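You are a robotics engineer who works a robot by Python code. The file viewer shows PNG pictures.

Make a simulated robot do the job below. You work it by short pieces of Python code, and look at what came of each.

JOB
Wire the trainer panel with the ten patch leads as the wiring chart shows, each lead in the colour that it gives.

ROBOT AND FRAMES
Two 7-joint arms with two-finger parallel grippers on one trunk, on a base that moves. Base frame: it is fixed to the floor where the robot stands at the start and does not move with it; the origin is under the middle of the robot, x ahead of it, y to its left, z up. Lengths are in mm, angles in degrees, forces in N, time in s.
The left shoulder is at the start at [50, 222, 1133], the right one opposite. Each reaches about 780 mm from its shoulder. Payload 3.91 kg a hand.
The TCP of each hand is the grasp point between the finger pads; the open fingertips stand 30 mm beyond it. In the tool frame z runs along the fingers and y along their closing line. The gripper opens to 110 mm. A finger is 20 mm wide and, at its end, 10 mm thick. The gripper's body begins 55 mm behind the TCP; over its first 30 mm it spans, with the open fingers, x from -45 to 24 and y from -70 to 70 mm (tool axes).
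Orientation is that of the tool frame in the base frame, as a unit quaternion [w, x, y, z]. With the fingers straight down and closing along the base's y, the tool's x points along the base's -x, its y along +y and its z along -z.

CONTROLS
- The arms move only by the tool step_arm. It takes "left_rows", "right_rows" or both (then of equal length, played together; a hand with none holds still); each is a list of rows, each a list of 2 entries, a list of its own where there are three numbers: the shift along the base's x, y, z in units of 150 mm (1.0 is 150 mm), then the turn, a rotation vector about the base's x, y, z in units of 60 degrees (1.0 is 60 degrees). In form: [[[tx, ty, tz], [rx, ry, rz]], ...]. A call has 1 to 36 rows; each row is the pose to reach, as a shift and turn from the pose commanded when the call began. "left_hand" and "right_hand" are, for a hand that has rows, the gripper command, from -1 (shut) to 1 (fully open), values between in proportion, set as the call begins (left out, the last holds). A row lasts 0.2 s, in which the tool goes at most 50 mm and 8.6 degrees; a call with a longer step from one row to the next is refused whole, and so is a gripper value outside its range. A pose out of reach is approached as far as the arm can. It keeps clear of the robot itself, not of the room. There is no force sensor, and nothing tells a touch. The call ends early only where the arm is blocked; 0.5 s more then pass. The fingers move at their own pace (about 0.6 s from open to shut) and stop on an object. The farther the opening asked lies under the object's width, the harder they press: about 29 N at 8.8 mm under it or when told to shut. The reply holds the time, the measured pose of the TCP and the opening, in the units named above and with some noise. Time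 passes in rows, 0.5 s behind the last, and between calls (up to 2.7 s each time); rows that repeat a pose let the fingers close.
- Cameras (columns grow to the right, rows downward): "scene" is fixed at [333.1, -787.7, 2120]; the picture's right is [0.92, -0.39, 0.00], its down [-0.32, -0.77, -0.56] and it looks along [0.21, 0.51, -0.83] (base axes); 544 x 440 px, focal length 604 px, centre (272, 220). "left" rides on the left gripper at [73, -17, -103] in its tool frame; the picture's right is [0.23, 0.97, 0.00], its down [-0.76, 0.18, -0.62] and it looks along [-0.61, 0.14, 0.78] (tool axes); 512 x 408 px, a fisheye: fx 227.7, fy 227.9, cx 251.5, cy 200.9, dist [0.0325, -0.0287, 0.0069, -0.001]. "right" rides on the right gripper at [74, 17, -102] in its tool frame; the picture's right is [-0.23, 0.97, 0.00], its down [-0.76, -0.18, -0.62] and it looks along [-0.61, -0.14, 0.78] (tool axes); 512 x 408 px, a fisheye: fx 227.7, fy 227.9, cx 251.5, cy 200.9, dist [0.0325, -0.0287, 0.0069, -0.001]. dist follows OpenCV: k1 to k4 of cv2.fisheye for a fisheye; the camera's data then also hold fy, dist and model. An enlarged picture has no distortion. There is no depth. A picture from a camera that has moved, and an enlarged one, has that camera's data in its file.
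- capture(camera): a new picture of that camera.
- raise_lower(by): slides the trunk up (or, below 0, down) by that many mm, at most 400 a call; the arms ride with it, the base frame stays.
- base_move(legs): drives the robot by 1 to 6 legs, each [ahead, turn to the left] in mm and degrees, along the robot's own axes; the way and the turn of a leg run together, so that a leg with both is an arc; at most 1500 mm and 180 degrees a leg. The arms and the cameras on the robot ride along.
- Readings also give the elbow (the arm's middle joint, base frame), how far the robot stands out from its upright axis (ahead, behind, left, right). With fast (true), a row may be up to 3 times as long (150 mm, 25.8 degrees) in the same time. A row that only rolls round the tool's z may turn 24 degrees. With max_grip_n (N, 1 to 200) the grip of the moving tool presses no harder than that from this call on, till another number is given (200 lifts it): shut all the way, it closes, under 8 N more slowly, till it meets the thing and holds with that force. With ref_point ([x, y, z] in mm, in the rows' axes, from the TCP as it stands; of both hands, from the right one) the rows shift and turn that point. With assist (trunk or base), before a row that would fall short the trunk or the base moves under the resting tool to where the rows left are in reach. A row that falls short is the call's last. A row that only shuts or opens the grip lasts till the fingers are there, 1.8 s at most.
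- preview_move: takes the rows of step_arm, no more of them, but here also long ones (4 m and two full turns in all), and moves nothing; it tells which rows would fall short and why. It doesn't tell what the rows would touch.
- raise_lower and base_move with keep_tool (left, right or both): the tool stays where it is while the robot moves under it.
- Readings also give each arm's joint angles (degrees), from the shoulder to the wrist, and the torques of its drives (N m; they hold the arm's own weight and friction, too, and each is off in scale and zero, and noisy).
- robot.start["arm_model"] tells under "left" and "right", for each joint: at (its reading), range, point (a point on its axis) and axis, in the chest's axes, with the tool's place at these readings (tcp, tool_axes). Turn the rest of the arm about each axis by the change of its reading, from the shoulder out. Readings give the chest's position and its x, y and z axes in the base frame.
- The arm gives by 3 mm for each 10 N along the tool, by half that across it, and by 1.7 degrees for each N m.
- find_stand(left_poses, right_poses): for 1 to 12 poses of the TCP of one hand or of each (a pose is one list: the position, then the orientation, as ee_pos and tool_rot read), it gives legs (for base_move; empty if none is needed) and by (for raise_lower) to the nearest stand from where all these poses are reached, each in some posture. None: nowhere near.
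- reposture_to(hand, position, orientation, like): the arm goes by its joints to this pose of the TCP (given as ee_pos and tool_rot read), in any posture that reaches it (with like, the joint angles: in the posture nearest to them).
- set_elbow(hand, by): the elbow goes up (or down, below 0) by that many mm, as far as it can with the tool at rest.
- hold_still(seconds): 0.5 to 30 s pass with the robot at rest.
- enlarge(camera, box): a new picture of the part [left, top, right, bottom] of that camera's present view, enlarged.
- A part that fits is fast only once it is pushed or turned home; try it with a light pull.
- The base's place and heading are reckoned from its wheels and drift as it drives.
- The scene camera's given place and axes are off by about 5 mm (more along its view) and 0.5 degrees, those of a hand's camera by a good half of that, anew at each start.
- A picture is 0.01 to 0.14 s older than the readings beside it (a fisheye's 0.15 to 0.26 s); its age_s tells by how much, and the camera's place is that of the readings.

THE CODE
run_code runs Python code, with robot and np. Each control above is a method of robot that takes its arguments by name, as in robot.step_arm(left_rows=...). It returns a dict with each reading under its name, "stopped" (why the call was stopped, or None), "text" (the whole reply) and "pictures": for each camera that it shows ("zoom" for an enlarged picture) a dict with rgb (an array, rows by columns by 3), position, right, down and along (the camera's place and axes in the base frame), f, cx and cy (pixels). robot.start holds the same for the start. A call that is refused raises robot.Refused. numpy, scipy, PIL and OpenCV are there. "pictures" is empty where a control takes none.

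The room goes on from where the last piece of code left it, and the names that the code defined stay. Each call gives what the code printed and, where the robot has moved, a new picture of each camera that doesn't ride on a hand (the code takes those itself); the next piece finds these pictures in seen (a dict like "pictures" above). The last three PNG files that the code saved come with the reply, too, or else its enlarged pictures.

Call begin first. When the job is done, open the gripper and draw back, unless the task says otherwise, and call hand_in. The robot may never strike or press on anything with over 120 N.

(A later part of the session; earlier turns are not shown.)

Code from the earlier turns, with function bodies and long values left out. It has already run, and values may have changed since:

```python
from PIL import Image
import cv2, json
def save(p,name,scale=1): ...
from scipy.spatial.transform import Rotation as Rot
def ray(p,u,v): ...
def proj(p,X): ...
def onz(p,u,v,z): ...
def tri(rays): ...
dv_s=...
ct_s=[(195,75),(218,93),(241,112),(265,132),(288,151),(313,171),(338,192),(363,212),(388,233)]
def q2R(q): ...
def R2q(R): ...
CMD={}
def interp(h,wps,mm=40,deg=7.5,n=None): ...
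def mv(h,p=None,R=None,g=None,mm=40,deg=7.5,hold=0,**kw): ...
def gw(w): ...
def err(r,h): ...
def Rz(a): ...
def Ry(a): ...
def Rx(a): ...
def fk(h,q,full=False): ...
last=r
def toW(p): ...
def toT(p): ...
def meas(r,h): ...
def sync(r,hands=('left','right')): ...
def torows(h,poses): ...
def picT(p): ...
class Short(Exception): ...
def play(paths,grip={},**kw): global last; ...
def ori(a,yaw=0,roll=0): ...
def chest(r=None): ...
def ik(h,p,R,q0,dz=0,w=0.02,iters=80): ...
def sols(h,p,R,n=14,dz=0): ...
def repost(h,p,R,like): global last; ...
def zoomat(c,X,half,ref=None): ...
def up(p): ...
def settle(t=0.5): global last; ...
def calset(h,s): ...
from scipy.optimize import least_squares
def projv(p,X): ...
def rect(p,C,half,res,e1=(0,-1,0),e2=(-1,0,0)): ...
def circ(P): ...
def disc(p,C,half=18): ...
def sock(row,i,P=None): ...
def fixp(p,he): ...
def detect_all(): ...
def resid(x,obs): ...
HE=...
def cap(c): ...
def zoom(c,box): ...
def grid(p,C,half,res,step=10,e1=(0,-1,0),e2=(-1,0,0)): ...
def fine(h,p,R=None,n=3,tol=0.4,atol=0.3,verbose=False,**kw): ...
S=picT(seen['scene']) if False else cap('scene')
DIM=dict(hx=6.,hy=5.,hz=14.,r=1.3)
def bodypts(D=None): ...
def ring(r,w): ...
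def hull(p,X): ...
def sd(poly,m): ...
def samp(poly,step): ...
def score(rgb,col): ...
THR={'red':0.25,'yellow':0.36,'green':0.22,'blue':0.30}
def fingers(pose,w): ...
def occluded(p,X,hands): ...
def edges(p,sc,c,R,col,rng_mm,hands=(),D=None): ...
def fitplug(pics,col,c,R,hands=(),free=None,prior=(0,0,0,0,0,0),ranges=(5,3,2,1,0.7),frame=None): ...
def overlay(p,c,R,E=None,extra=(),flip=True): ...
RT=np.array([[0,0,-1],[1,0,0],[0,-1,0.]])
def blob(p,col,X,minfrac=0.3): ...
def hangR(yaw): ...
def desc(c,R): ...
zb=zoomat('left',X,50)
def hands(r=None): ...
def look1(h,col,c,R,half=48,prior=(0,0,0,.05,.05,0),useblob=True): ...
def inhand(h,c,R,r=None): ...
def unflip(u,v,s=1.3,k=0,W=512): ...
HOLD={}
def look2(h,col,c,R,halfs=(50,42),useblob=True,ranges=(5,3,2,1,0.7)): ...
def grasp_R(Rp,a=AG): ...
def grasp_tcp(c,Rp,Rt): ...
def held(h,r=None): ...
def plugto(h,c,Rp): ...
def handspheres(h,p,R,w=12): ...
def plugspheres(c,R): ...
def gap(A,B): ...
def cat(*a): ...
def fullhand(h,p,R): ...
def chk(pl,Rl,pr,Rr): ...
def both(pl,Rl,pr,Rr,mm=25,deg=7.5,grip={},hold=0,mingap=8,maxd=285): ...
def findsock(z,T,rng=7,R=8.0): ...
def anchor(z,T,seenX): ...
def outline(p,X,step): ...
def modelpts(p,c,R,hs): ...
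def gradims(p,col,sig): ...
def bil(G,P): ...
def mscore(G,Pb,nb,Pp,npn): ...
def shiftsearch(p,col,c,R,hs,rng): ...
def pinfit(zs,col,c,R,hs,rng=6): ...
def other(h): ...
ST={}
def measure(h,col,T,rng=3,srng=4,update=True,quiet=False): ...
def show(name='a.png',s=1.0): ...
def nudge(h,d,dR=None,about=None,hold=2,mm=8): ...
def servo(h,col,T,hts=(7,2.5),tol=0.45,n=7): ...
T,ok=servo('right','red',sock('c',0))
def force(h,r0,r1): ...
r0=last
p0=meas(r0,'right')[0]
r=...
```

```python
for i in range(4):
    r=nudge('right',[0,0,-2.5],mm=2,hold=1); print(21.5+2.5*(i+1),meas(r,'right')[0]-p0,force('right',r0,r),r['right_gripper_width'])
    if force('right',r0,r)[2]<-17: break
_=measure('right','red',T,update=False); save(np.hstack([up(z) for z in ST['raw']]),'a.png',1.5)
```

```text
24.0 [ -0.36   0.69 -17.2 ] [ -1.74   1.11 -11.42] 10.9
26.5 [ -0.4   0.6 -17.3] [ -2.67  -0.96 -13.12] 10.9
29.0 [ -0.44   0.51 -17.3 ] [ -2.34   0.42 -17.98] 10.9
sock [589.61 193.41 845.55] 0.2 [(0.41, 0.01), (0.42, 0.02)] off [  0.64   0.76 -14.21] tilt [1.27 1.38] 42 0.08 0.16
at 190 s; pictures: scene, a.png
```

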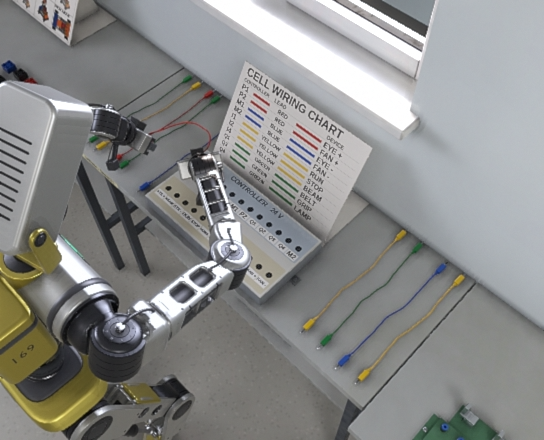

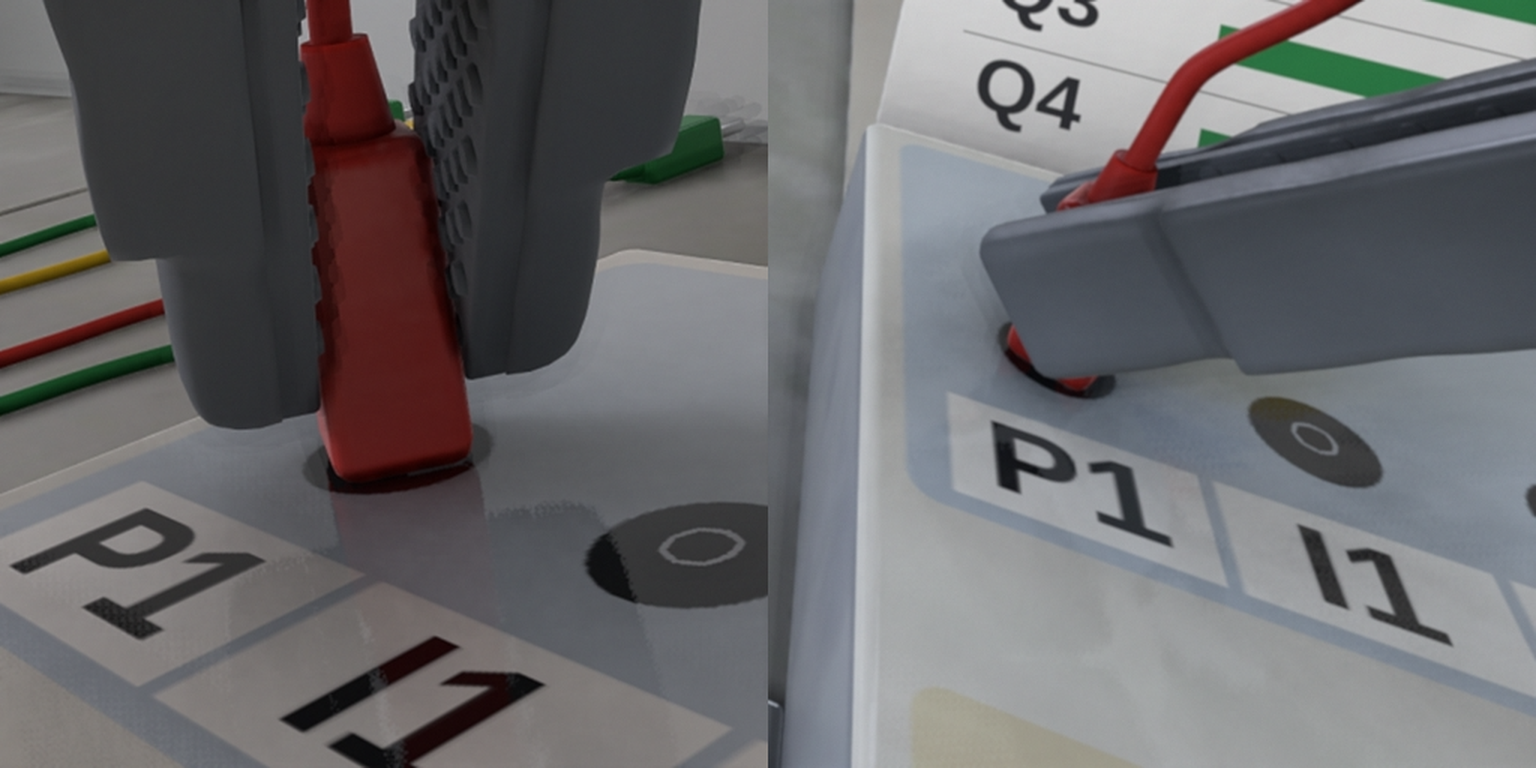

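```python
def release(h,back=45,w=21):
    p,Rt=meas(last,h); d=p-CMD[h][0]
    nudge(h,[0,0,d[2]-1.5],hold=1)
    mv(h,g=gw(w),hold=2); HOLD[h]=None
    mv(h,CMD[h][0]-back*CMD[h][1][:,2],mm=12)
release('right')
DONE={('c',0):'red'}
def obspose(h,T,yaw,dist=150,elev=35,a=62,side=0):
    """tool pose whose camera stands dist from T (seen along yaw, elev degrees down)"""
    Rt=ori(a,yaw+side); cam=T-dist*np.array([np.cos(np.radians(yaw))*np.cos(np.radians(elev)),np.sin(np.radians(yaw))*np.cos(np.radians(elev)),-np.sin(np.radians(elev))])
    return cam-Rt@[73,17 if h=='right' else -17,-102],Rt
T=sock('d',0)
Rr=obspose('right',T,70,dist=250,elev=35); L=plugto('left',T+[0,0,43],hangR(-15))
print(Rr[0],chk(*L,*Rr),ik('right',*Rr,last['right_joint angles']),ik('left',*L,last['left_joint angles']))
mv('right',CMD['right'][0]+[0,-40,30]); mv('right',*Rr,g=gw(70),mm=25)
both(*plugto('left',T+[0,10,70],hangR(-15)),*Rr,mm=15)
both(*L,*Rr,mm=15); settle(0.5)
save(np.hstack([up(cap('left')),up(cap('right'))]),'b.png',1.3)
T,ok=servo('left','red',T); print(ok); show('a.png',1.2)
```

```text
[470.13  99.   931.94] (19.310240118721424, None) (array([ 74.75,  13.61, -82.94,  95.52,  70.21, -67.17,  11.35]), np.float64(7.49299632937716e-16), np.float64(36.60523119982615), array([ 373.1 , -265.1 , 1081.31])) (array([ 62.79,  58.86, -78.14, 126.19,  46.57, -70.27,  55.62]), np.float64(1.4915979526779262e-15), np.float64(17.80773270876351), array([ 241.3 ,  474.44, 1081.89]))
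sock [486.32 192.21 845.26] 0.44 [(0.67, 0.71), (0.59, 0.69)] off [ 0.04  0.21 11.24] tilt [0.22 0.78] 101 -0.11 0.09
sock [486.78 193.02 845.16] 0.09 [(0.66, 0.74), (0.57, 0.72)] off [-1.3  -2.31  9.13] tilt [0.04 0.82] 45 -0.97 1.04
sock [486.81 193.19 844.83] 0.13 [(0.61, 0.74), (0.53, 0.75)] off [2.47 2.19 0.44] tilt [-0.02 -0.67] 61 -0.07 0.07
sock [486.86 193.33 844.27] 0.54 [(0.63, 0.68), (0.53, 0.75)] off [-0.7   0.29  2.67] tilt [-0.01 -0.99] 59 -0.02 0.05
sock [486.81 193.8  844.01] 0.52 [(0.62, 0.71), (0.57, 0.69)] off [-0.47 -0.06  2.92] tilt [-0.03 -0.78] 60 -0.13 0.15
sock [486.24 191.48 846.27] 0.03 [(0.52, 0.69), (0.55, 0.71)] off [0.13 0.66 2.87] tilt [0.32 0.6 ] 57 -0.16 0.02
sock [486.98 193.27 844.95] 0.04 [(0.6, 0.74), (0.57, 0.73)] off [0.88 0.13 2.99] tilt [0.36 0.51] 60 -0.23 0.23
sock [486.5  193.04 844.51] 0.62 [(0.6, 0.73), (0.56, 0.73)] off [-0.32  0.01  3.37] tilt [0.38 0.47] 63 -0.15 0.16
True
at 204 s; pictures: scene, b.png, a.png
```

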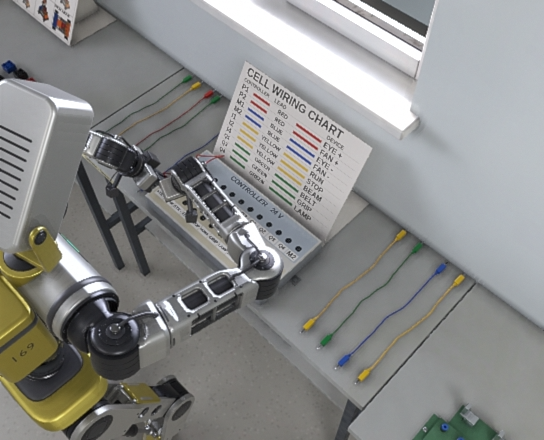

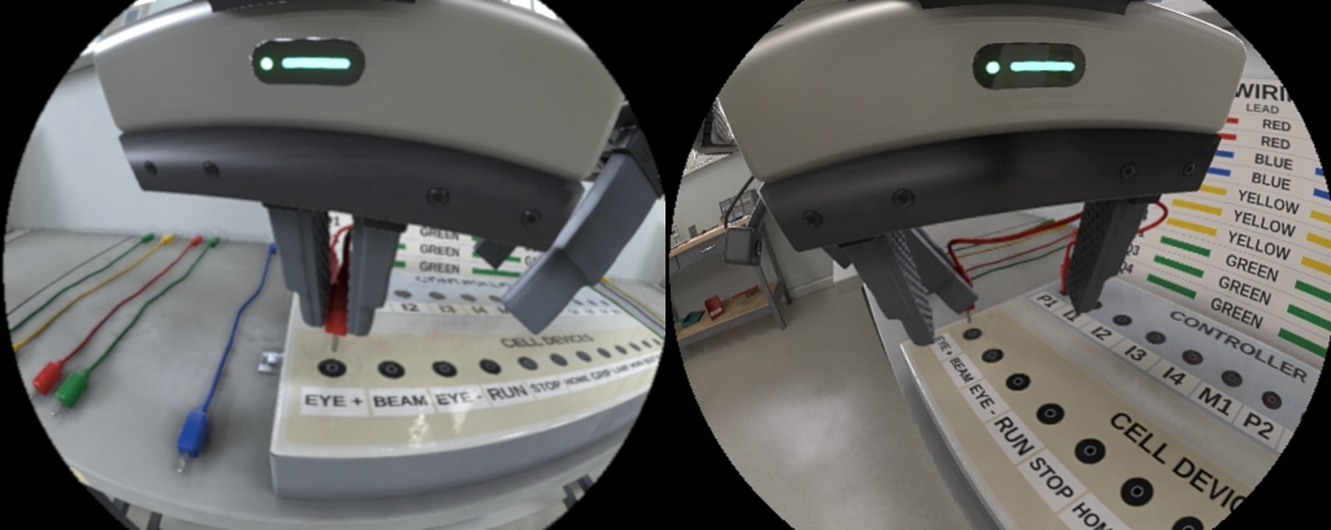

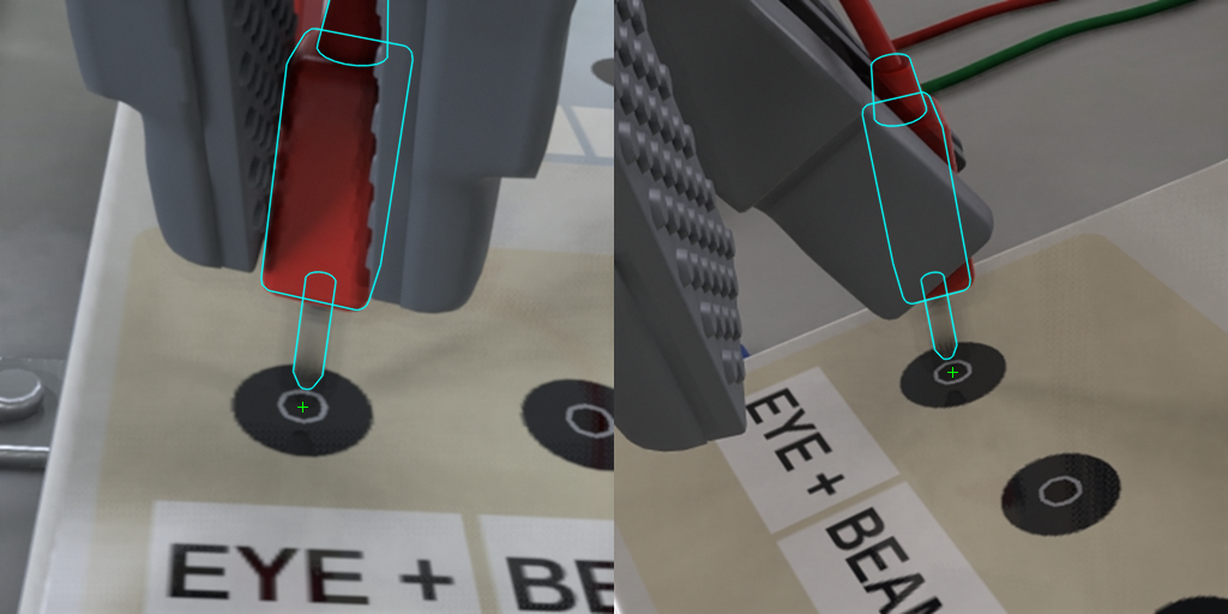

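```python
def push(h,ht,fmax=17):
    r0=settle(0.5); p0=meas(r0,h)[0]; c0=CMD[h]; cmd=0; log=[]; ok=False
    for i in range(16):
        d=ht+4 if i==0 else 3; cmd+=d
        r=nudge(h,[0,0,-d],mm=2,hold=1); dp=meas(r,h)[0]-p0; F=force(h,r0,r); depth=-dp[2]-ht
        log.append('%.0f:%.1f/%.0fN'%(cmd-ht,depth,-F[2]))
        if depth<3.5 and (-F[2]>9 or cmd-ht-depth>7): break
        if -F[2]>fmax or cmd-ht-depth>14: ok=depth>11.5; break
    print(' '.join(log),'lat',dp[:2],F[:2],'OK' if ok else 'NOT HOME')
    if not ok and depth<3.5: mv(h,*c0,mm=4,hold=1)
    return ok
def rawshow(h,T,name='a.png',s=1.0):
    save(np.hstack([up(zoomat(h,T+[0,0,12],48)),up(zoomat(other(h),T+[0,0,12],42))]),name,s)
ok=push('left',ST['off'][2]); rawshow('left',T,s=1.2)
```

```text
4:3.0/2N 7:5.2/4N 10:7.6/4N 13:9.3/10N 16:12.8/8N 19:12.3/10N 22:12.4/16N 25:12.5/21N lat [0.84 0.19] [ 1.84 -3.77] OK
at 211 s; pictures: scene, a.png
```

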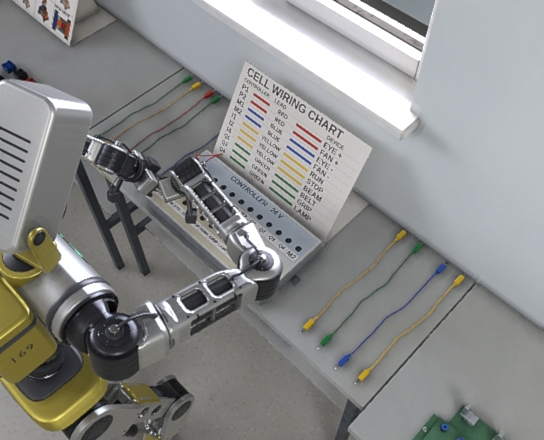

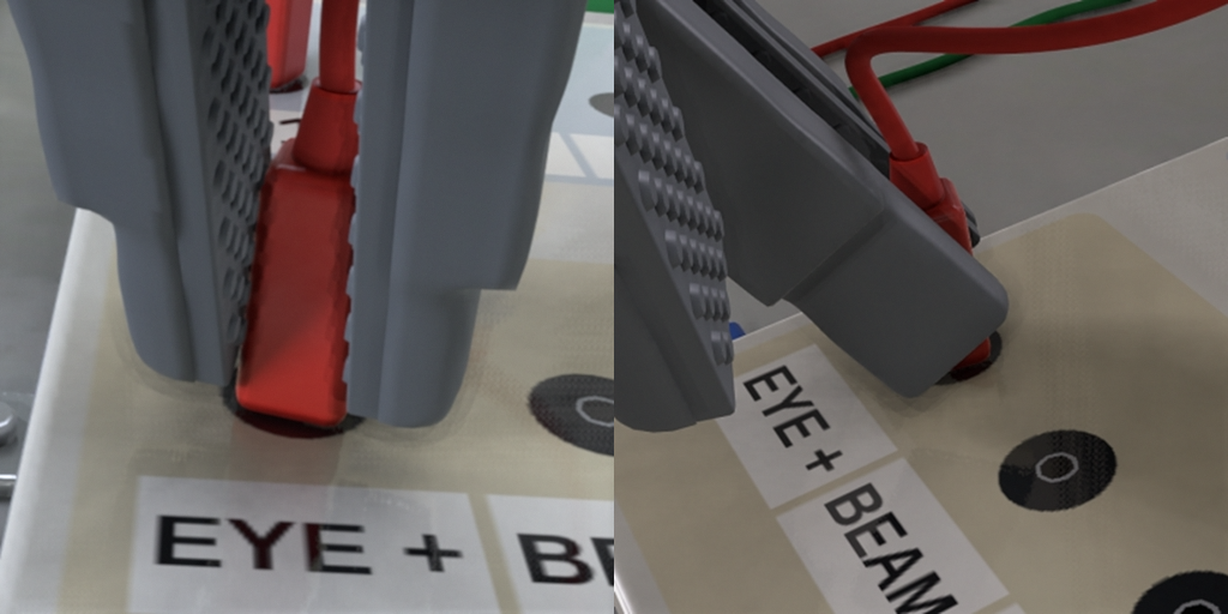

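```python
release('left'); DONE[('d',0)]='red'
mv('left',[420,290,930],ori(50,-35),g=gw(80),mm=20); settle(1)
pl,pr=cap('left'),cap('right')
save(np.hstack([up(pl),up(pr)]),'b.png',1.3)
save(np.hstack([up(zoomat('left',sock('d',0)+[0,0,15],42,pl)),up(zoomat('left',sock('c',0)+[0,0,15],42,pl))]),'a.png',1.2)
save(zoomat('scene',[540,180,880],45,S),'c.png',1.3)
```

```text
at 217 s; pictures: scene, b.png, a.png, c.png
```

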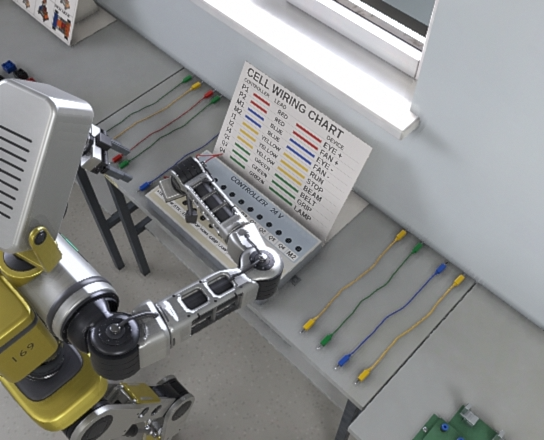

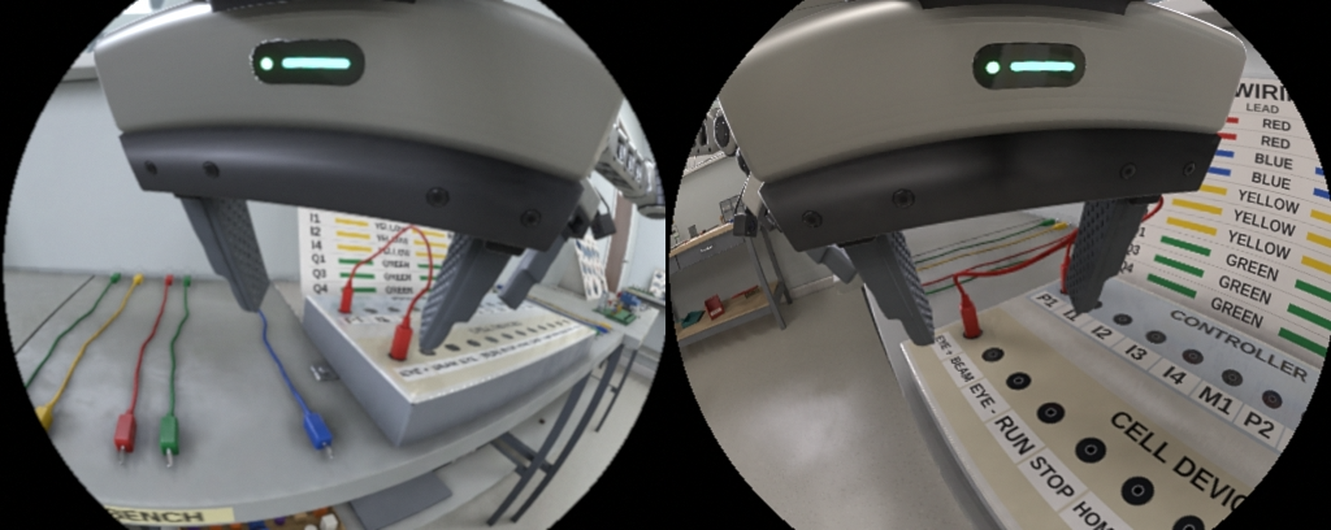

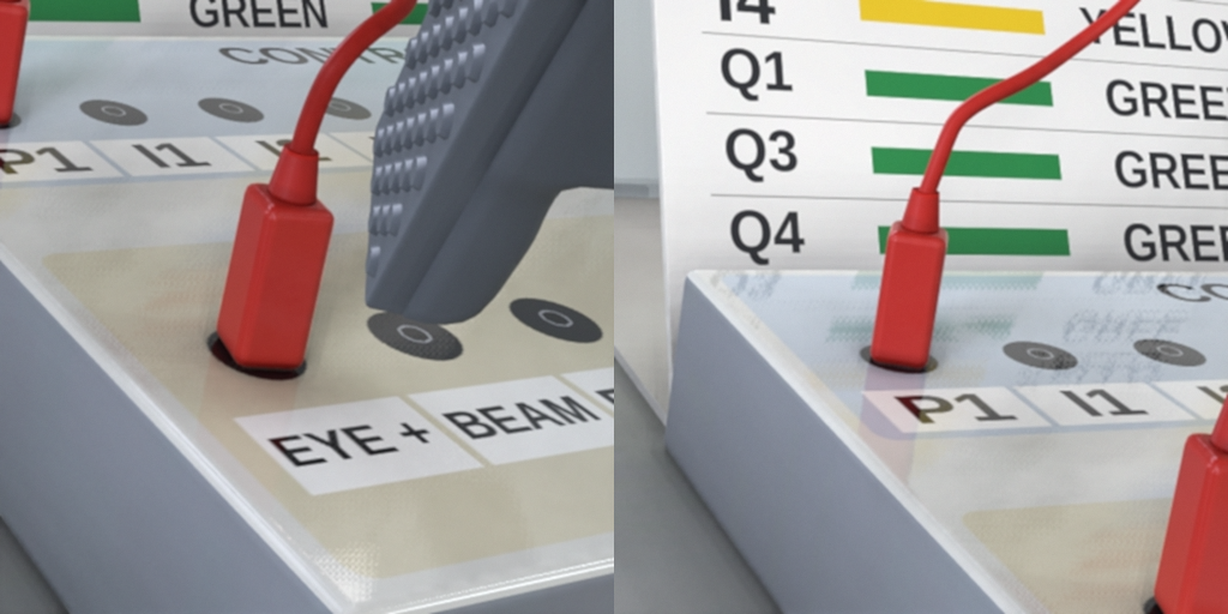

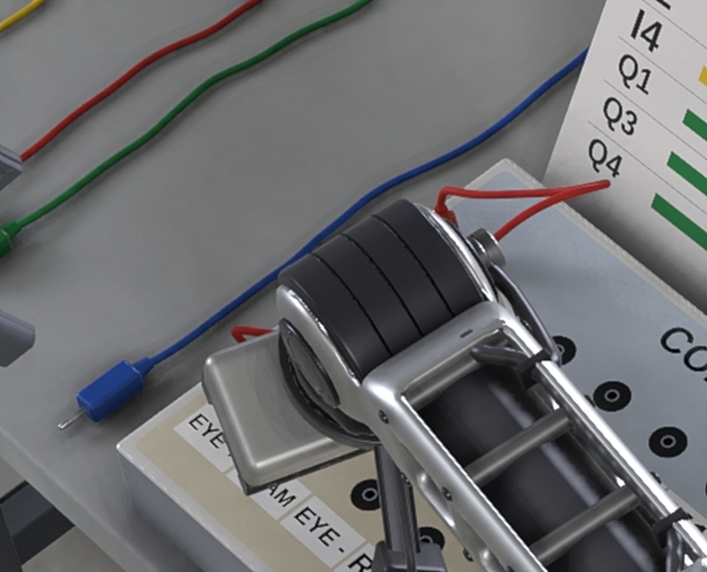

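```python
mv('right',[440,-60,990],ori(62,45),mm=25); settle(1.5)
pl,pr=cap('left'),cap('right')
save(np.hstack([up(pl),up(pr)]),'b.png',1.3)
save(zoomat('scene',[540,160,880],45,S),'c.png',1.3)
```

```text
at 221 s; pictures: scene, b.png, c.png
```

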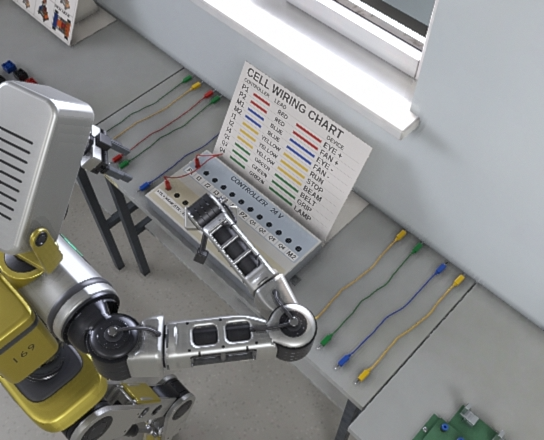

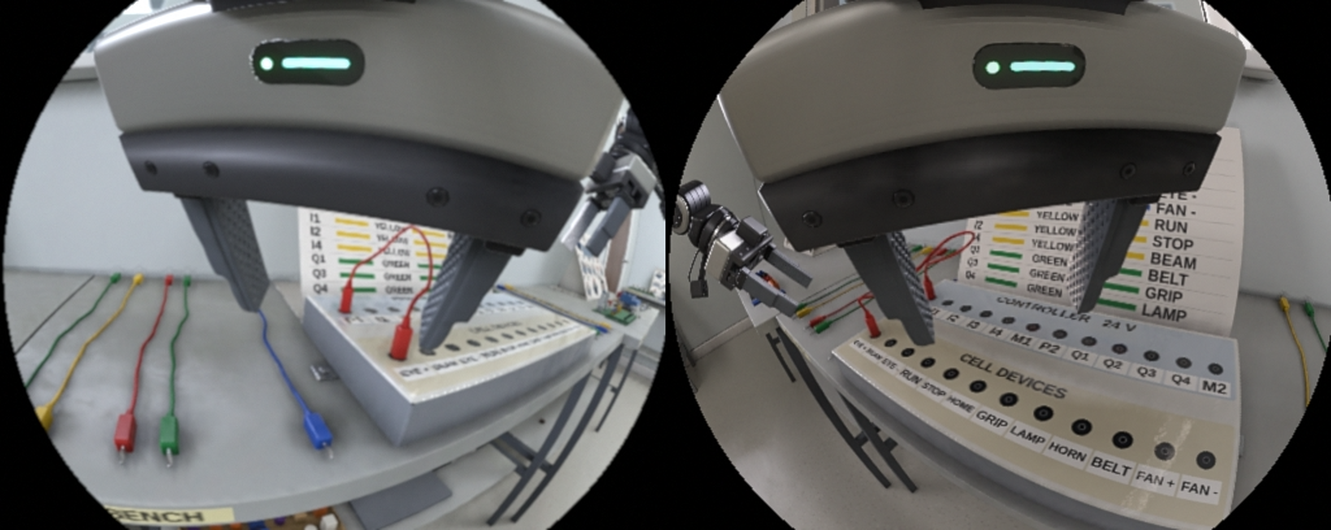

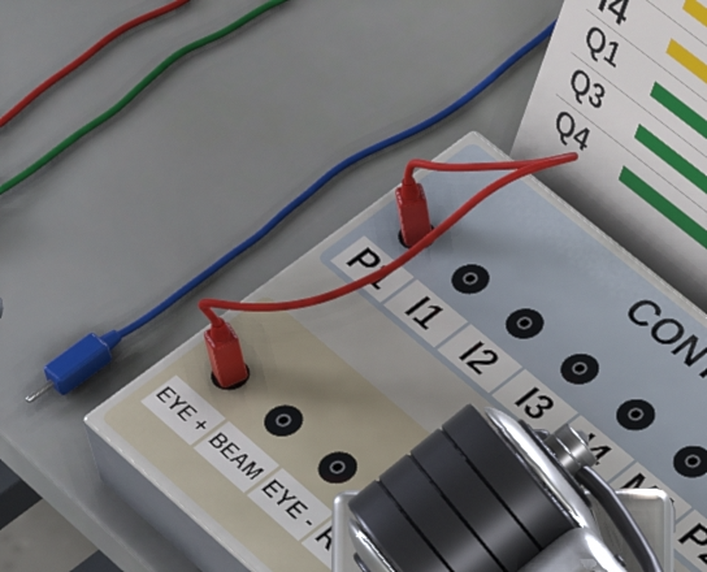

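```python
zsx=zoomat('scene',[540,160,880],45,S)
# register the scene camera on the sockets
def regscene():
    z=zoom('scene',[140,145,330,310]); P=[];U=[]
    z=fixp(z,SE)
    return z
SE=np.zeros(6)
zb_T=picT(zb)
pts=[(sock('d',i),dv_s[i]) for i in range(12)]+[(sock('c',i+1),ct_s[i]) for i in range(9)]
s=least_squares(lambda x:np.r_[np.concatenate([projv(fixp(zb_T,x),P)-u for P,u in pts]),x*[.1,.1,.1,1,1,1]],np.zeros(6)); SE=s.x; print(SE,s.fun.std())
HE['scene']=SE; S=cap('scene')
zsx=zoomat('scene',[540,160,880],45,S)
def carve(zs,col,lo,hi,res=2.5,need=None):
    G=np.stack(np.meshgrid(*[np.arange(a,b,res) for a,b in zip(lo,hi)],indexing='ij'),-1).reshape(-1,3); n=np.zeros(len(G))
    for z in zs:
        k=z['f']/((np.mean([lo,hi],0)-z['position'])@z['along']); m=(score(z['rgb'],col)>THR[col]*0.8).astype(np.uint8); r=max(1,int(k*2.5))
        m=cv2.dilate(m,np.ones((2*r+1,2*r+1),np.uint8)); uv=np.round(projv(z,G)).astype(int); ok=(uv>=0).all(1)&(uv[:,0]<m.shape[1])&(uv[:,1]<m.shape[0])
        n[ok]+=m[uv[ok,1],uv[ok,0]]
    return G[n>=(need or len(zs))]
zl=zoomat('left',[560,170,900],75,pl)
V=carve([zsx,zl],'red',[470,60,850],[700,260,1000])
for x in range(480,700,15):
    v=V[np.abs(V[:,0]-x)<1.3]
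    if len(v): print(x,v[:,1].min(),v[:,1].max(),v[:,2].min(),v[:,2].max())
```

```text
[521.86 723.17  16.1    8.19 -84.45  80.17] 22.66984672957267
at 221 s; pictures: 404_zoom.png, 406_zoom.png, 407_zoom.png
```

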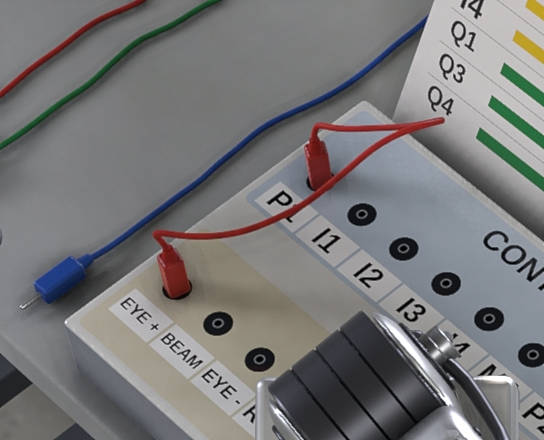

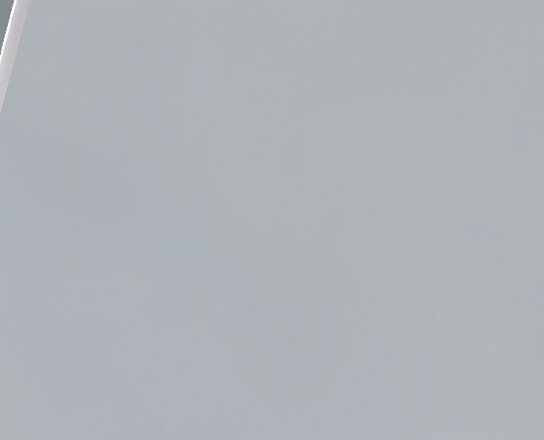

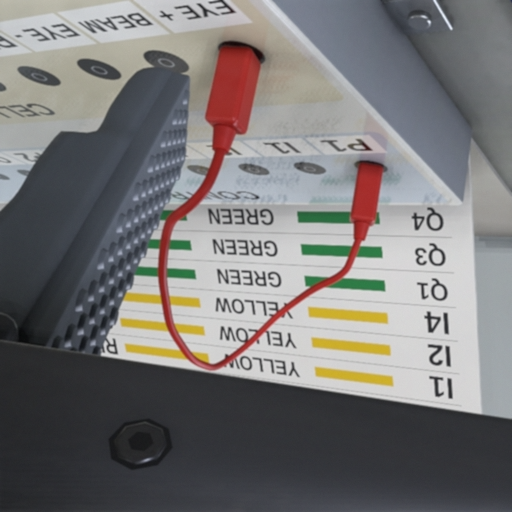

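```python
del HE['scene']; zb_T=zoom('scene',[140,145,330,310])
s=least_squares(lambda x:np.r_[np.concatenate([projv(fixp(zb_T,x),P+[0,0,1])-u for P,u in pts]),x*[.1,.1,.1,1,1,1]],np.zeros(6)); SE=s.x; print(SE,s.fun.std())
HE['scene']=SE; S=cap('scene')
zsx=zoomat('scene',[540,160,880],45,S)
V=carve([zsx,zl],'red',[470,60,850],[700,260,1000])
for x in range(480,700,15):
    v=V[np.abs(V[:,0]-x)<1.3]
    if len(v): print(x,v[:,1].min(),v[:,1].max(),v[:,2].min(),v[:,2].max())
Image.new('RGB',(8,8)).save('a.png')
```

```text
[ 2.58 -3.09 -6.52 -0.04 -0.28 -0.14] 0.3068613512336695
480 180.0 200.0 850.0 915.0
495 165.0 197.5 850.0 912.5
510 150.0 175.0 880.0 915.0
525 137.5 145.0 905.0 922.5
540 127.5 137.5 917.5 935.0
555 122.5 150.0 930.0 952.5
570 117.5 172.5 915.0 952.5
585 112.5 200.0 850.0 952.5
600 107.5 197.5 850.0 952.5
615 107.5 190.0 850.0 950.0
630 125.0 182.5 850.0 922.5
645 145.0 175.0 850.0 892.5
660 165.0 165.0 855.0 857.5
at 221 s; pictures: a.png
```

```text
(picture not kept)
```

```python
def sweep(h,p0,p1,R=None,zup=1050):
    R=ori(80,-20 if h=='left' else 20) if R is None else R
    a=np.array(p0,float)-30*R[:,2]; b=np.array(p1,float)-30*R[:,2]
    mv(h,[CMD[h][0][0],CMD[h][0][1],zup],g=-1)
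    mv(h,[a[0],a[1],zup],R); mv(h,a,mm=25); mv(h,b,mm=12,hold=2)
    d=(a-b)/np.linalg.norm(a-b); mv(h,b+15*d+[0,0,15],mm=15); mv(h,[*CMD[h][0][:2],zup],mm=25)
mv('right',[440,-200,1030],ori(62,30))
sweep('left',[545,85,895],[540,280,890])
mv('left',[430,330,1000],ori(62,-20)); settle(1)
save(zoomat('scene',[540,190,880],50,S),'c.png',1.3)
```

```text
at 235 s; pictures: scene, c.png
```

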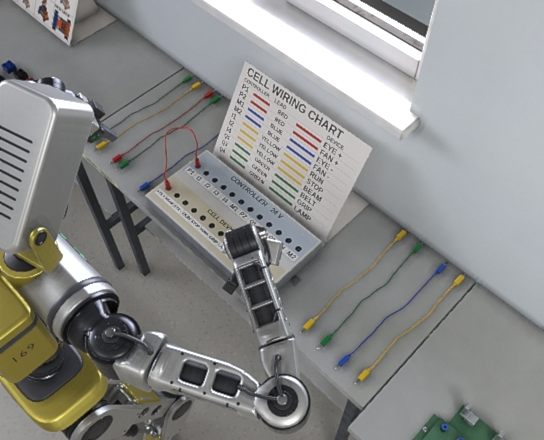

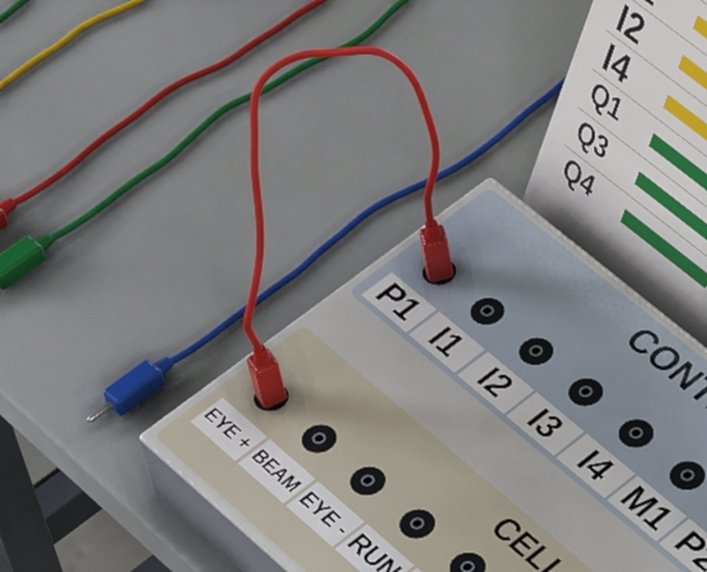

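```python
def sg(h): return 1 if h=='left' else -1
def locate(h,col,c,a=85):
    mv(h,[c[0]+10,c[1],910],ori(a),g=gw(56),mm=30,hold=2)
    z=zoomat(h,c,45); b=blob(z,col,np.array(c,float)); c=onz(z,*b,807); c[2]=805.3
    c,R,inf=fitplug([z],col,c,RT,hands=hands(),prior=(0,10,0,10,0,10)); yaw=np.degrees(np.arctan2(-R[1,2],-R[0,2]))
    print('lying',c,'yaw %.1f'%yaw,inf['n'],inf['inl']); return c,R,yaw,overlay(z,c,R,inf['E'][0])
def pick(h,col,c,a=90,w=26):
    c,R,yaw,o=locate(h,col,c,min(a,85)); Rt=ori(a,yaw)
    tipc=c+[1,0,-2.3+7*np.cos(np.radians(a))]; pt=tipc-30*Rt[:,2]
    sync(last,[h]); mv(h,pt+[0,0,22],Rt,g=gw(w),mm=20,hold=2)
    z=zoomat(h,c,48); c2,R2,inf=fitplug([z],col,c,R,hands=hands(),prior=(0,10,0,10,0,10),ranges=(3,2,1,0.7)); print(' again',c2,inf['n'],inf['inl'])
    if inf['inl']>30 and np.linalg.norm(c2-c)<5: pt=pt+(c2-c)*[1,1,0]; c=c2
    sync(last,[h]); mv(h,pt,Rt,mm=8,hold=1); z=zoomat(h,c,48)
    r=mv(h,g=-1,hold=3); print(' width',r[h+'_gripper_width'],err(r,h)[0])
    cc,RR=inhand(h,c,R); cc[1]=0; HOLD[h]=(cc,RR)
    save(np.hstack([o,up(z)]),'a.png',0.8)
    if not 9.5<r[h+'_gripper_width']<12.5: raise Short()
def toppose(h,y0,a=55,yaw=15): return np.array([475,y0+sg(h)*15,1300.]),ori(a,-sg(h)*yaw)
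for dz in(0,50): print(ik('right',*toppose('right',-40),last['right_joint angles'],dz),chest()[0])
pick('right','yellow',[474,-325,805])
```

```text
(array([131.91,  27.81, -83.48,  93.14, 100.96, -91.93,  54.4 ]), np.float64(1.533080199926602e-15), np.float64(23.068662241490955), array([ 289.67, -335.07, 1339.5 ])) [  37.73    7.96 1155.8 ]
(array([127.27,  30.79, -84.69, 102.29,  96.81, -88.13,  59.64]), np.float64(6.493304237909063e-16), np.float64(26.87071967921048), array([ 298.85, -349.04, 1368.24])) [  37.73    7.96 1155.8 ]
lying [ 472.12 -326.73  805.3 ] yaw -0.3 103 99
 again [ 474.22 -325.27  805.3 ] 93 91
 width 11.2 [-0.82 -0.71  0.6 ]
at 240 s; pictures: scene, a.png
```

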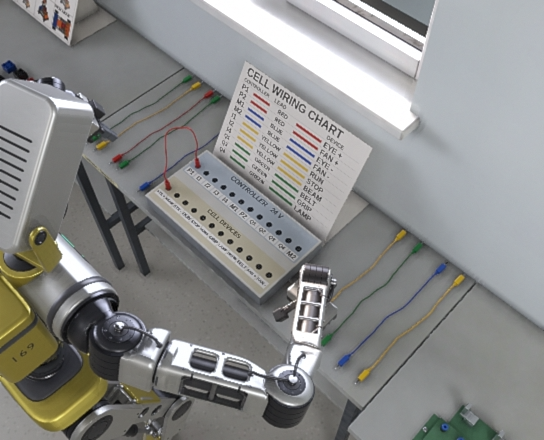

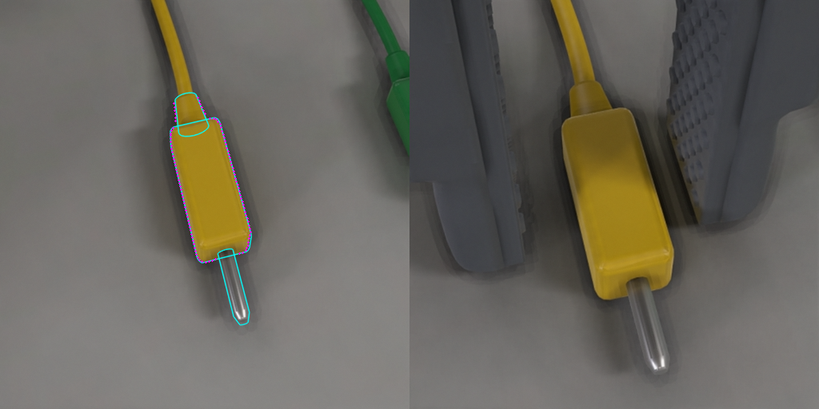

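```python
def lift(h,y0,dy=0):
    p=CMD[h][0]
    mv(h,[p[0]+5,p[1]+dy/2,950],mm=25)
    mv(h,[500,p[1]+dy,1150],ori(72),mm=25)
    mv(h,[480,np.clip(p[1]+dy,-380,380),1290],ori(55),mm=25)
    mv(h,*toppose(h,y0),mm=20)
def viewhang(h,col,X,yaw=0,wait=2.5):
    """h: lower hand"""
    Rt=ori(55,yaw); p=np.array(X)+Rz(yaw)@[-85,0,25]
    if np.linalg.norm(CMD[h][0]-p)>80:
        z=max(CMD[h][0][2],p[2]); mv(h,[420,CMD[h][0][1],z],g=gw(70)); mv(h,[420,p[1],z],Rt)
    mv(h,p,Rt,g=gw(70),mm=20); settle(wait)
    c,R,o,zs=look2(h,col,np.array(X,float),hangR(yaw),halfs=(55,42)); return c,R,o
lift('right',-60)
c,R,o=viewhang('left','yellow',[548,-55,995],yaw=10); save(o,'a.png',1.1); print(last['left_joint angles'],last['right_joint angles'])
```

```text
blobs [551.52 -46.09 979.83] [1.14, 1.14]
left c [550.49 -45.21 981.22] tip [548.59 -45.57 953.28] tilt [-3.91 -0.74] yaw 17.9 180 132 0.14 [-0.11 -0.1 ]
[99.9, -2.6, -95.1, 96.9, 66.2, -95.0, 109.1] [123.2, 29.2, -71.5, 94.0, 94.3, -100.5, 53.3]
at 257 s; pictures: scene, a.png
```

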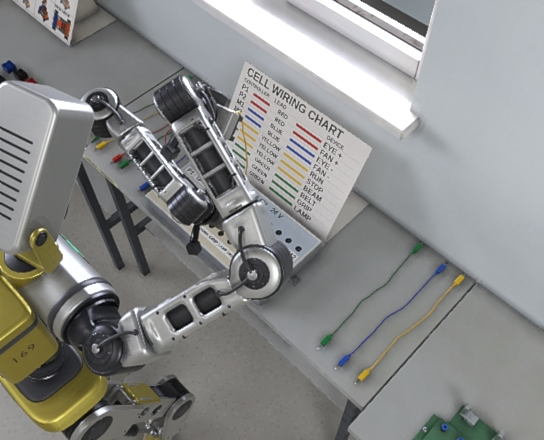

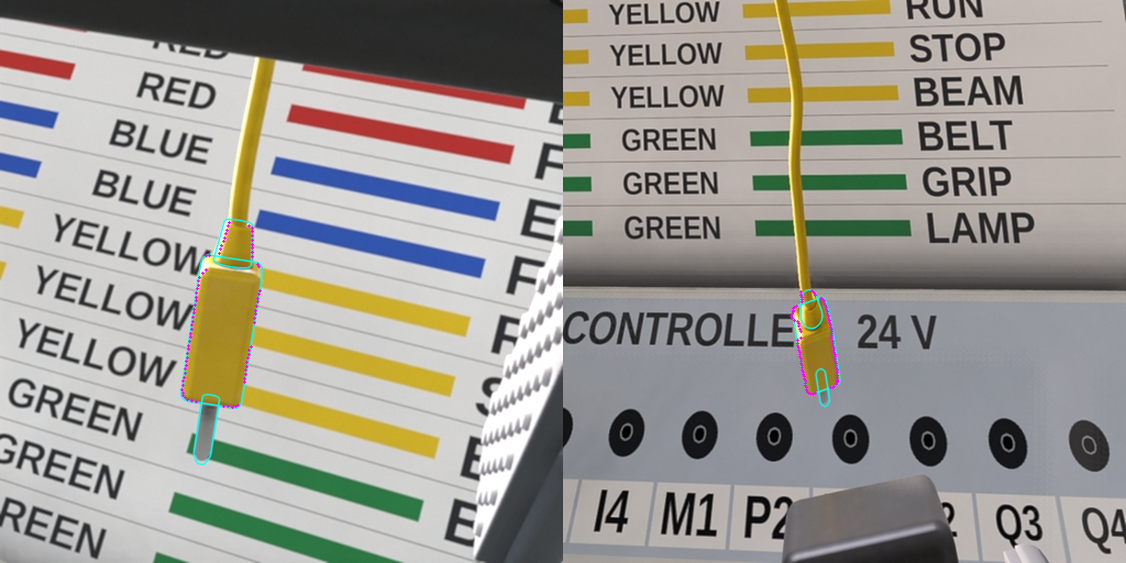

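```python
def grasp_tcp(c,Rp,Rt): return c-6*Rp[:,2]-21*Rt[:,2]
def grab(h,col,c,R,amax=58,pmax=61,dyaw=0):
    Rp=R@Rz(-dyaw); a=amax
    while np.degrees(np.arcsin(-grasp_R(Rp,a)[2,2]))>pmax and a>36: a-=1
    Rt=grasp_R(Rp,a); pt=grasp_tcp(c,R,Rt); f=Rt[:,2]*[1,1,0]; f/=np.linalg.norm(f)
    sync(last,[h]); mv(h,pt-30*f,Rt,g=gw(40),mm=15); mv(h,pt,Rt,mm=8,hold=3)
    for it in range(3):
        z=zoomat(h,c,52); b=blob(z,col,c); c1=c
        if b is not None:
            o,d=ray(z,*b); c1=o+d*np.linalg.norm(c-o)
            if np.linalg.norm(c1-c)<4: c1=c
        c2,R2,inf=fitplug([z],col,c1,R,hands=hands(),prior=(0,0.4,0,.15,.05,0.02)); o=overlay(z,c2,R2,inf['E'][0])
        e=grasp_tcp(c2,R2,Rt)-meas(last,h)[0]; print(' a',a,'in hand',inhand(h,c2,R2)[0],'e',Rt.T@e,inf['n'],inf['inl'])
        if inf['inl']<45: save(o,'a.png'); raise Short()
        c,R=c2,R2
        if np.linalg.norm(e)<3: break
        nudge(h,e,hold=3)
    else: save(o,'a.png'); raise Short()
    r=mv(h,g=-1,hold=3); print(' width',r[h+'_gripper_width'])
    cc,RR=inhand(h,c,R); cc[1]=0; w=RR[:,2]*[1,0,1]; w/=np.linalg.norm(w); e1=np.array([0,1.,0])
    HOLD[h]=(cc,np.c_[e1,np.cross(w,e1),w])
    o=np.hstack([o,overlay(zoomat(h,c,52),*held(h))])
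    if not 8.5<r[h+'_gripper_width']<12: save(o,'a.png'); raise Short()
    return o
def swap(h,y0,zt=1290):
    """h holds the good grip and goes up; the other hand comes under and lets go"""
    o=other(h); s=sg(h)
    def B(ph,Rh,po,Ro,**k): return both(ph,Rh,po,Ro,**k) if h=='left' else both(po,Ro,ph,Rh,**k)
    B([510,y0+s*70,1060],ori(58,-s*10),[500,y0-s*110,1240],ori(45,s*20))
    B([495,y0+s*85,1180],ori(60,-s*20),[510,y0-s*125,1110],ori(20,s*25))
    B([485,y0+s*45,zt],ori(62,-s*25),[510,y0-s*60,zt-235],ori(5,s*15))
    Ro=ori(0,s*5); A=np.array([535,y0+s*12,zt-278.])
    B([485,y0+s*35,zt],ori(62,-s*25),A-27.5*Ro[:,2],Ro,mm=15,maxd=300)
    mv(o,g=gw(60),hold=3); HOLD[o]=None
    mv(o,CMD[o][0]+[-45,0,0],mm=15)
    return A+[-8,0,-5]
o1=grab('left','yellow',c,R,dyaw=5); save(o1,'a.png',0.9)
for p,Rr in [([510,-120,1055],ori(5,15)),([507,-50,1012],ori(0,5)),([462,-50,1012],ori(0,5))]: print(ik('right',p,Rr,last['right_joint angles']))
```

```text
a 57 in hand [ 3.95 -0.8  23.58] e [ 0.62 -0.82 -2.48] 96 67
 width 10.8
(array([ 51.77,  53.75, -69.29, 135.74, -13.58, -62.57,  78.88]), np.float64(1.3868376142358704e-15), np.float64(8.263205420098387), array([ 242.23, -443.3 , 1041.92]))
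(array([ 33.43,  27.16, -64.94, 124.37, -39.85, -73.65,  70.07]), np.float64(9.320243283891864e-16), np.float64(19.625573509316084), array([ 245.02, -334.05,  931.37]))
(array([ 23.01,  25.21, -62.42, 131.58, -46.65, -74.37,  63.61]), np.float64(9.568226973393703e-16), np.float64(12.423950642439593), array([ 204.21, -325.13,  903.45]))
at 262 s; pictures: scene, a.png
```

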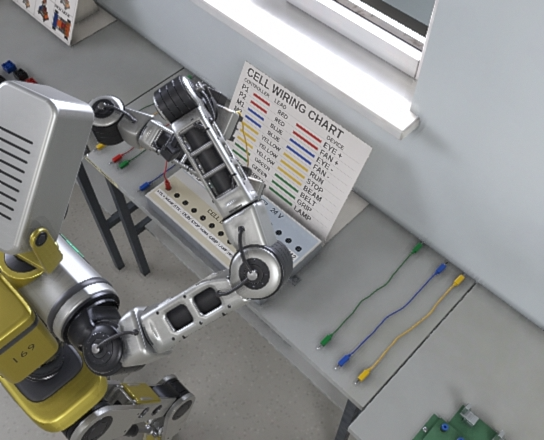

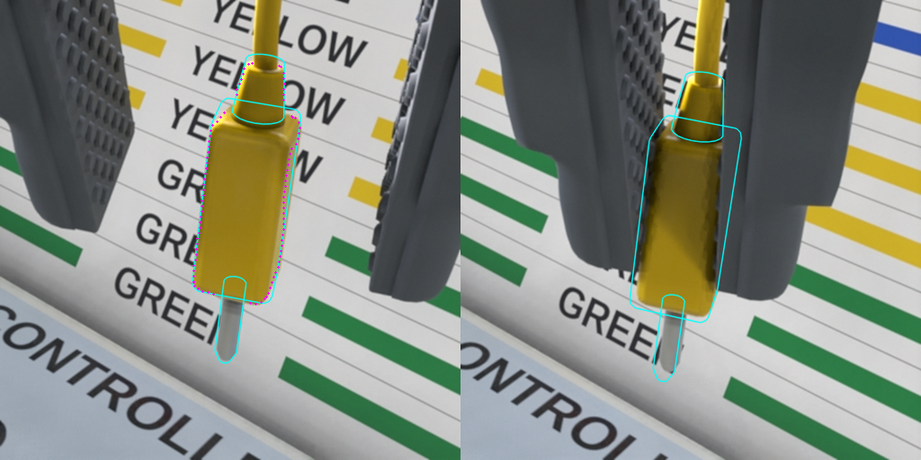

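```python
def swap(h,y0,zt=1290):
    o=other(h); s=sg(h)
    def B(ph,Rh,po,Ro,**k):
        k.setdefault('maxd',300)
        return both(ph,Rh,po,Ro,**k) if h=='left' else both(po,Ro,ph,Rh,**k)
    B([520,y0+s*70,1050],ori(58,-s*5),[500,y0-s*110,1260],ori(45,s*15),maxd=315)
    B([500,y0+s*90,1180],ori(60,-s*20),[530,y0-s*130,1120],ori(25,s*20))
    B([490,y0+s*45,zt],ori(62,-s*25),[530,y0-s*60,zt-235],ori(10,s*15))
    Ro=ori(3,s*5); A=np.array([545,y0+s*12,zt-275.])
    B([495,y0+s*35,zt],ori(62,-s*25),A-27.5*Ro[:,2],Ro,mm=15)
    print(last[o+'_joint angles'],toT(last[o+'_elbow']))
    mv(o,g=gw(60),hold=3); HOLD[o]=None
    mv(o,CMD[o][0]+[-45,0,0],mm=15)
    return A+[-8,0,-5]
X=swap('left',-60)
c,R,o=viewhang('right','yellow',X,yaw=8); save(o,'a.png',1.1); print(last['left_joint angles'],last['right_joint angles'])
```

```text
[59.3, 32.0, -87.5, 123.7, -26.0, -85.9, 86.7] [ 313.74 -355.27 1021.3 ]
 blobs [ 499.81  -67.28 1011.89] [0.66, 0.66]
right c [ 503.67  -66.97 1009.01] tip [491.32 -65.36 983.94] tilt [-26.19   3.29] yaw -9.0 167 130 0.14 [-0.06 -0.02]
[122.0, 8.2, -73.1, 72.9, 95.3, -98.0, 44.7] [71.2, 28.3, -63.0, 127.2, 50.4, -107.5, 73.1]
at 276 s; pictures: scene, a.png
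```

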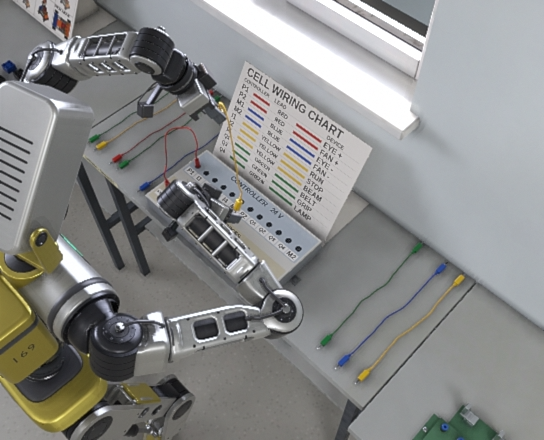

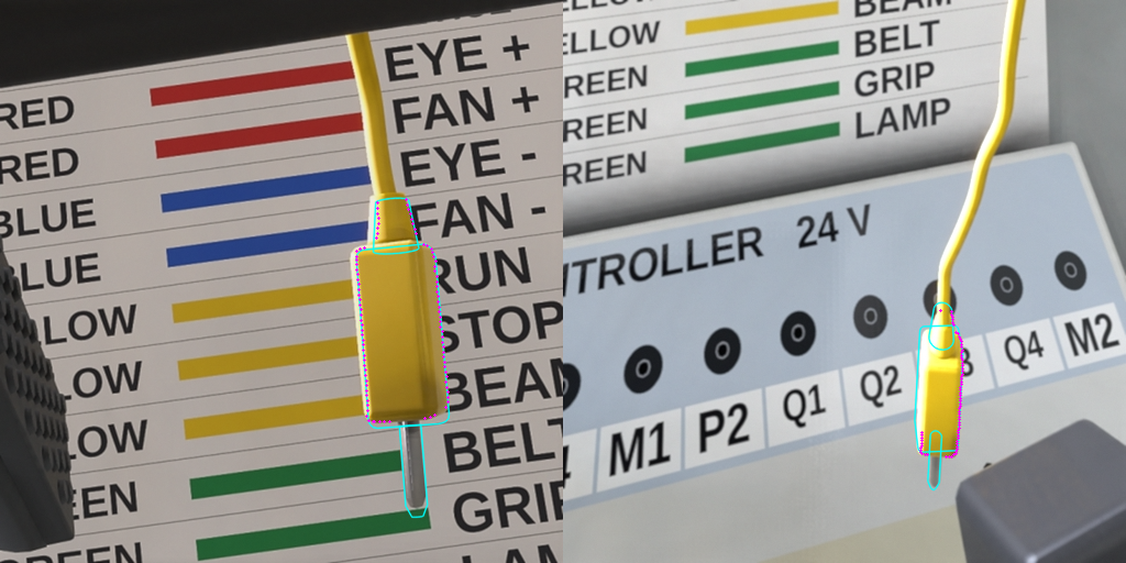

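```python
FLIP={'left':False,'right':False}
def usedim(fl): DIM.update(hx=5. if fl else 6.,hy=6. if fl else 5.)
def twist(hu,d,c,R):
    p,Rt=CMD[hu]; f=Rt[:,2]*[1,1,0]; f/=np.linalg.norm(f); ax=p+40*f
    ps=[(ax+Rz(t)@(p-ax),Rz(t)@Rt) for t in np.linspace(0,d,int(abs(d)/5)+2)[1:]]
    play({hu:ps}); return ax*[1,1,0]+Rz(d)@(c-ax*[1,1,0]),Rz(d)@R
mv('right',CMD['right'][0]+[-15,-30,0],ori(52,20),mm=15)
c,R=twist('left',-55,c,R); settle(3); print(c,last['left_joint angles'])
R=R@Rz(-90); usedim(True); print(desc(c,R))
c,R,o,zs=look2('right','yellow',c,R,halfs=(60,42)); save(o,'a.png',1.1)
```

```text
[ 494.91  -33.69 1009.01] [112.8, 8.4, -62.3, 55.3, 105.5, -101.7, -21.1]
c [ 494.91  -33.69 1009.01] tip [489.13 -22.64 983.94] tilt [-11.89  23.23] yaw 25.6
 blob missing [True, False]
right c [ 498.73  -36.96 1006.76] tip [494.65 -27.76 980.63] tilt [-8.37 19.18] yaw 26.8 140 113 0.14 [ 0.   -0.01]
at 283 s; pictures: scene, a.png
```

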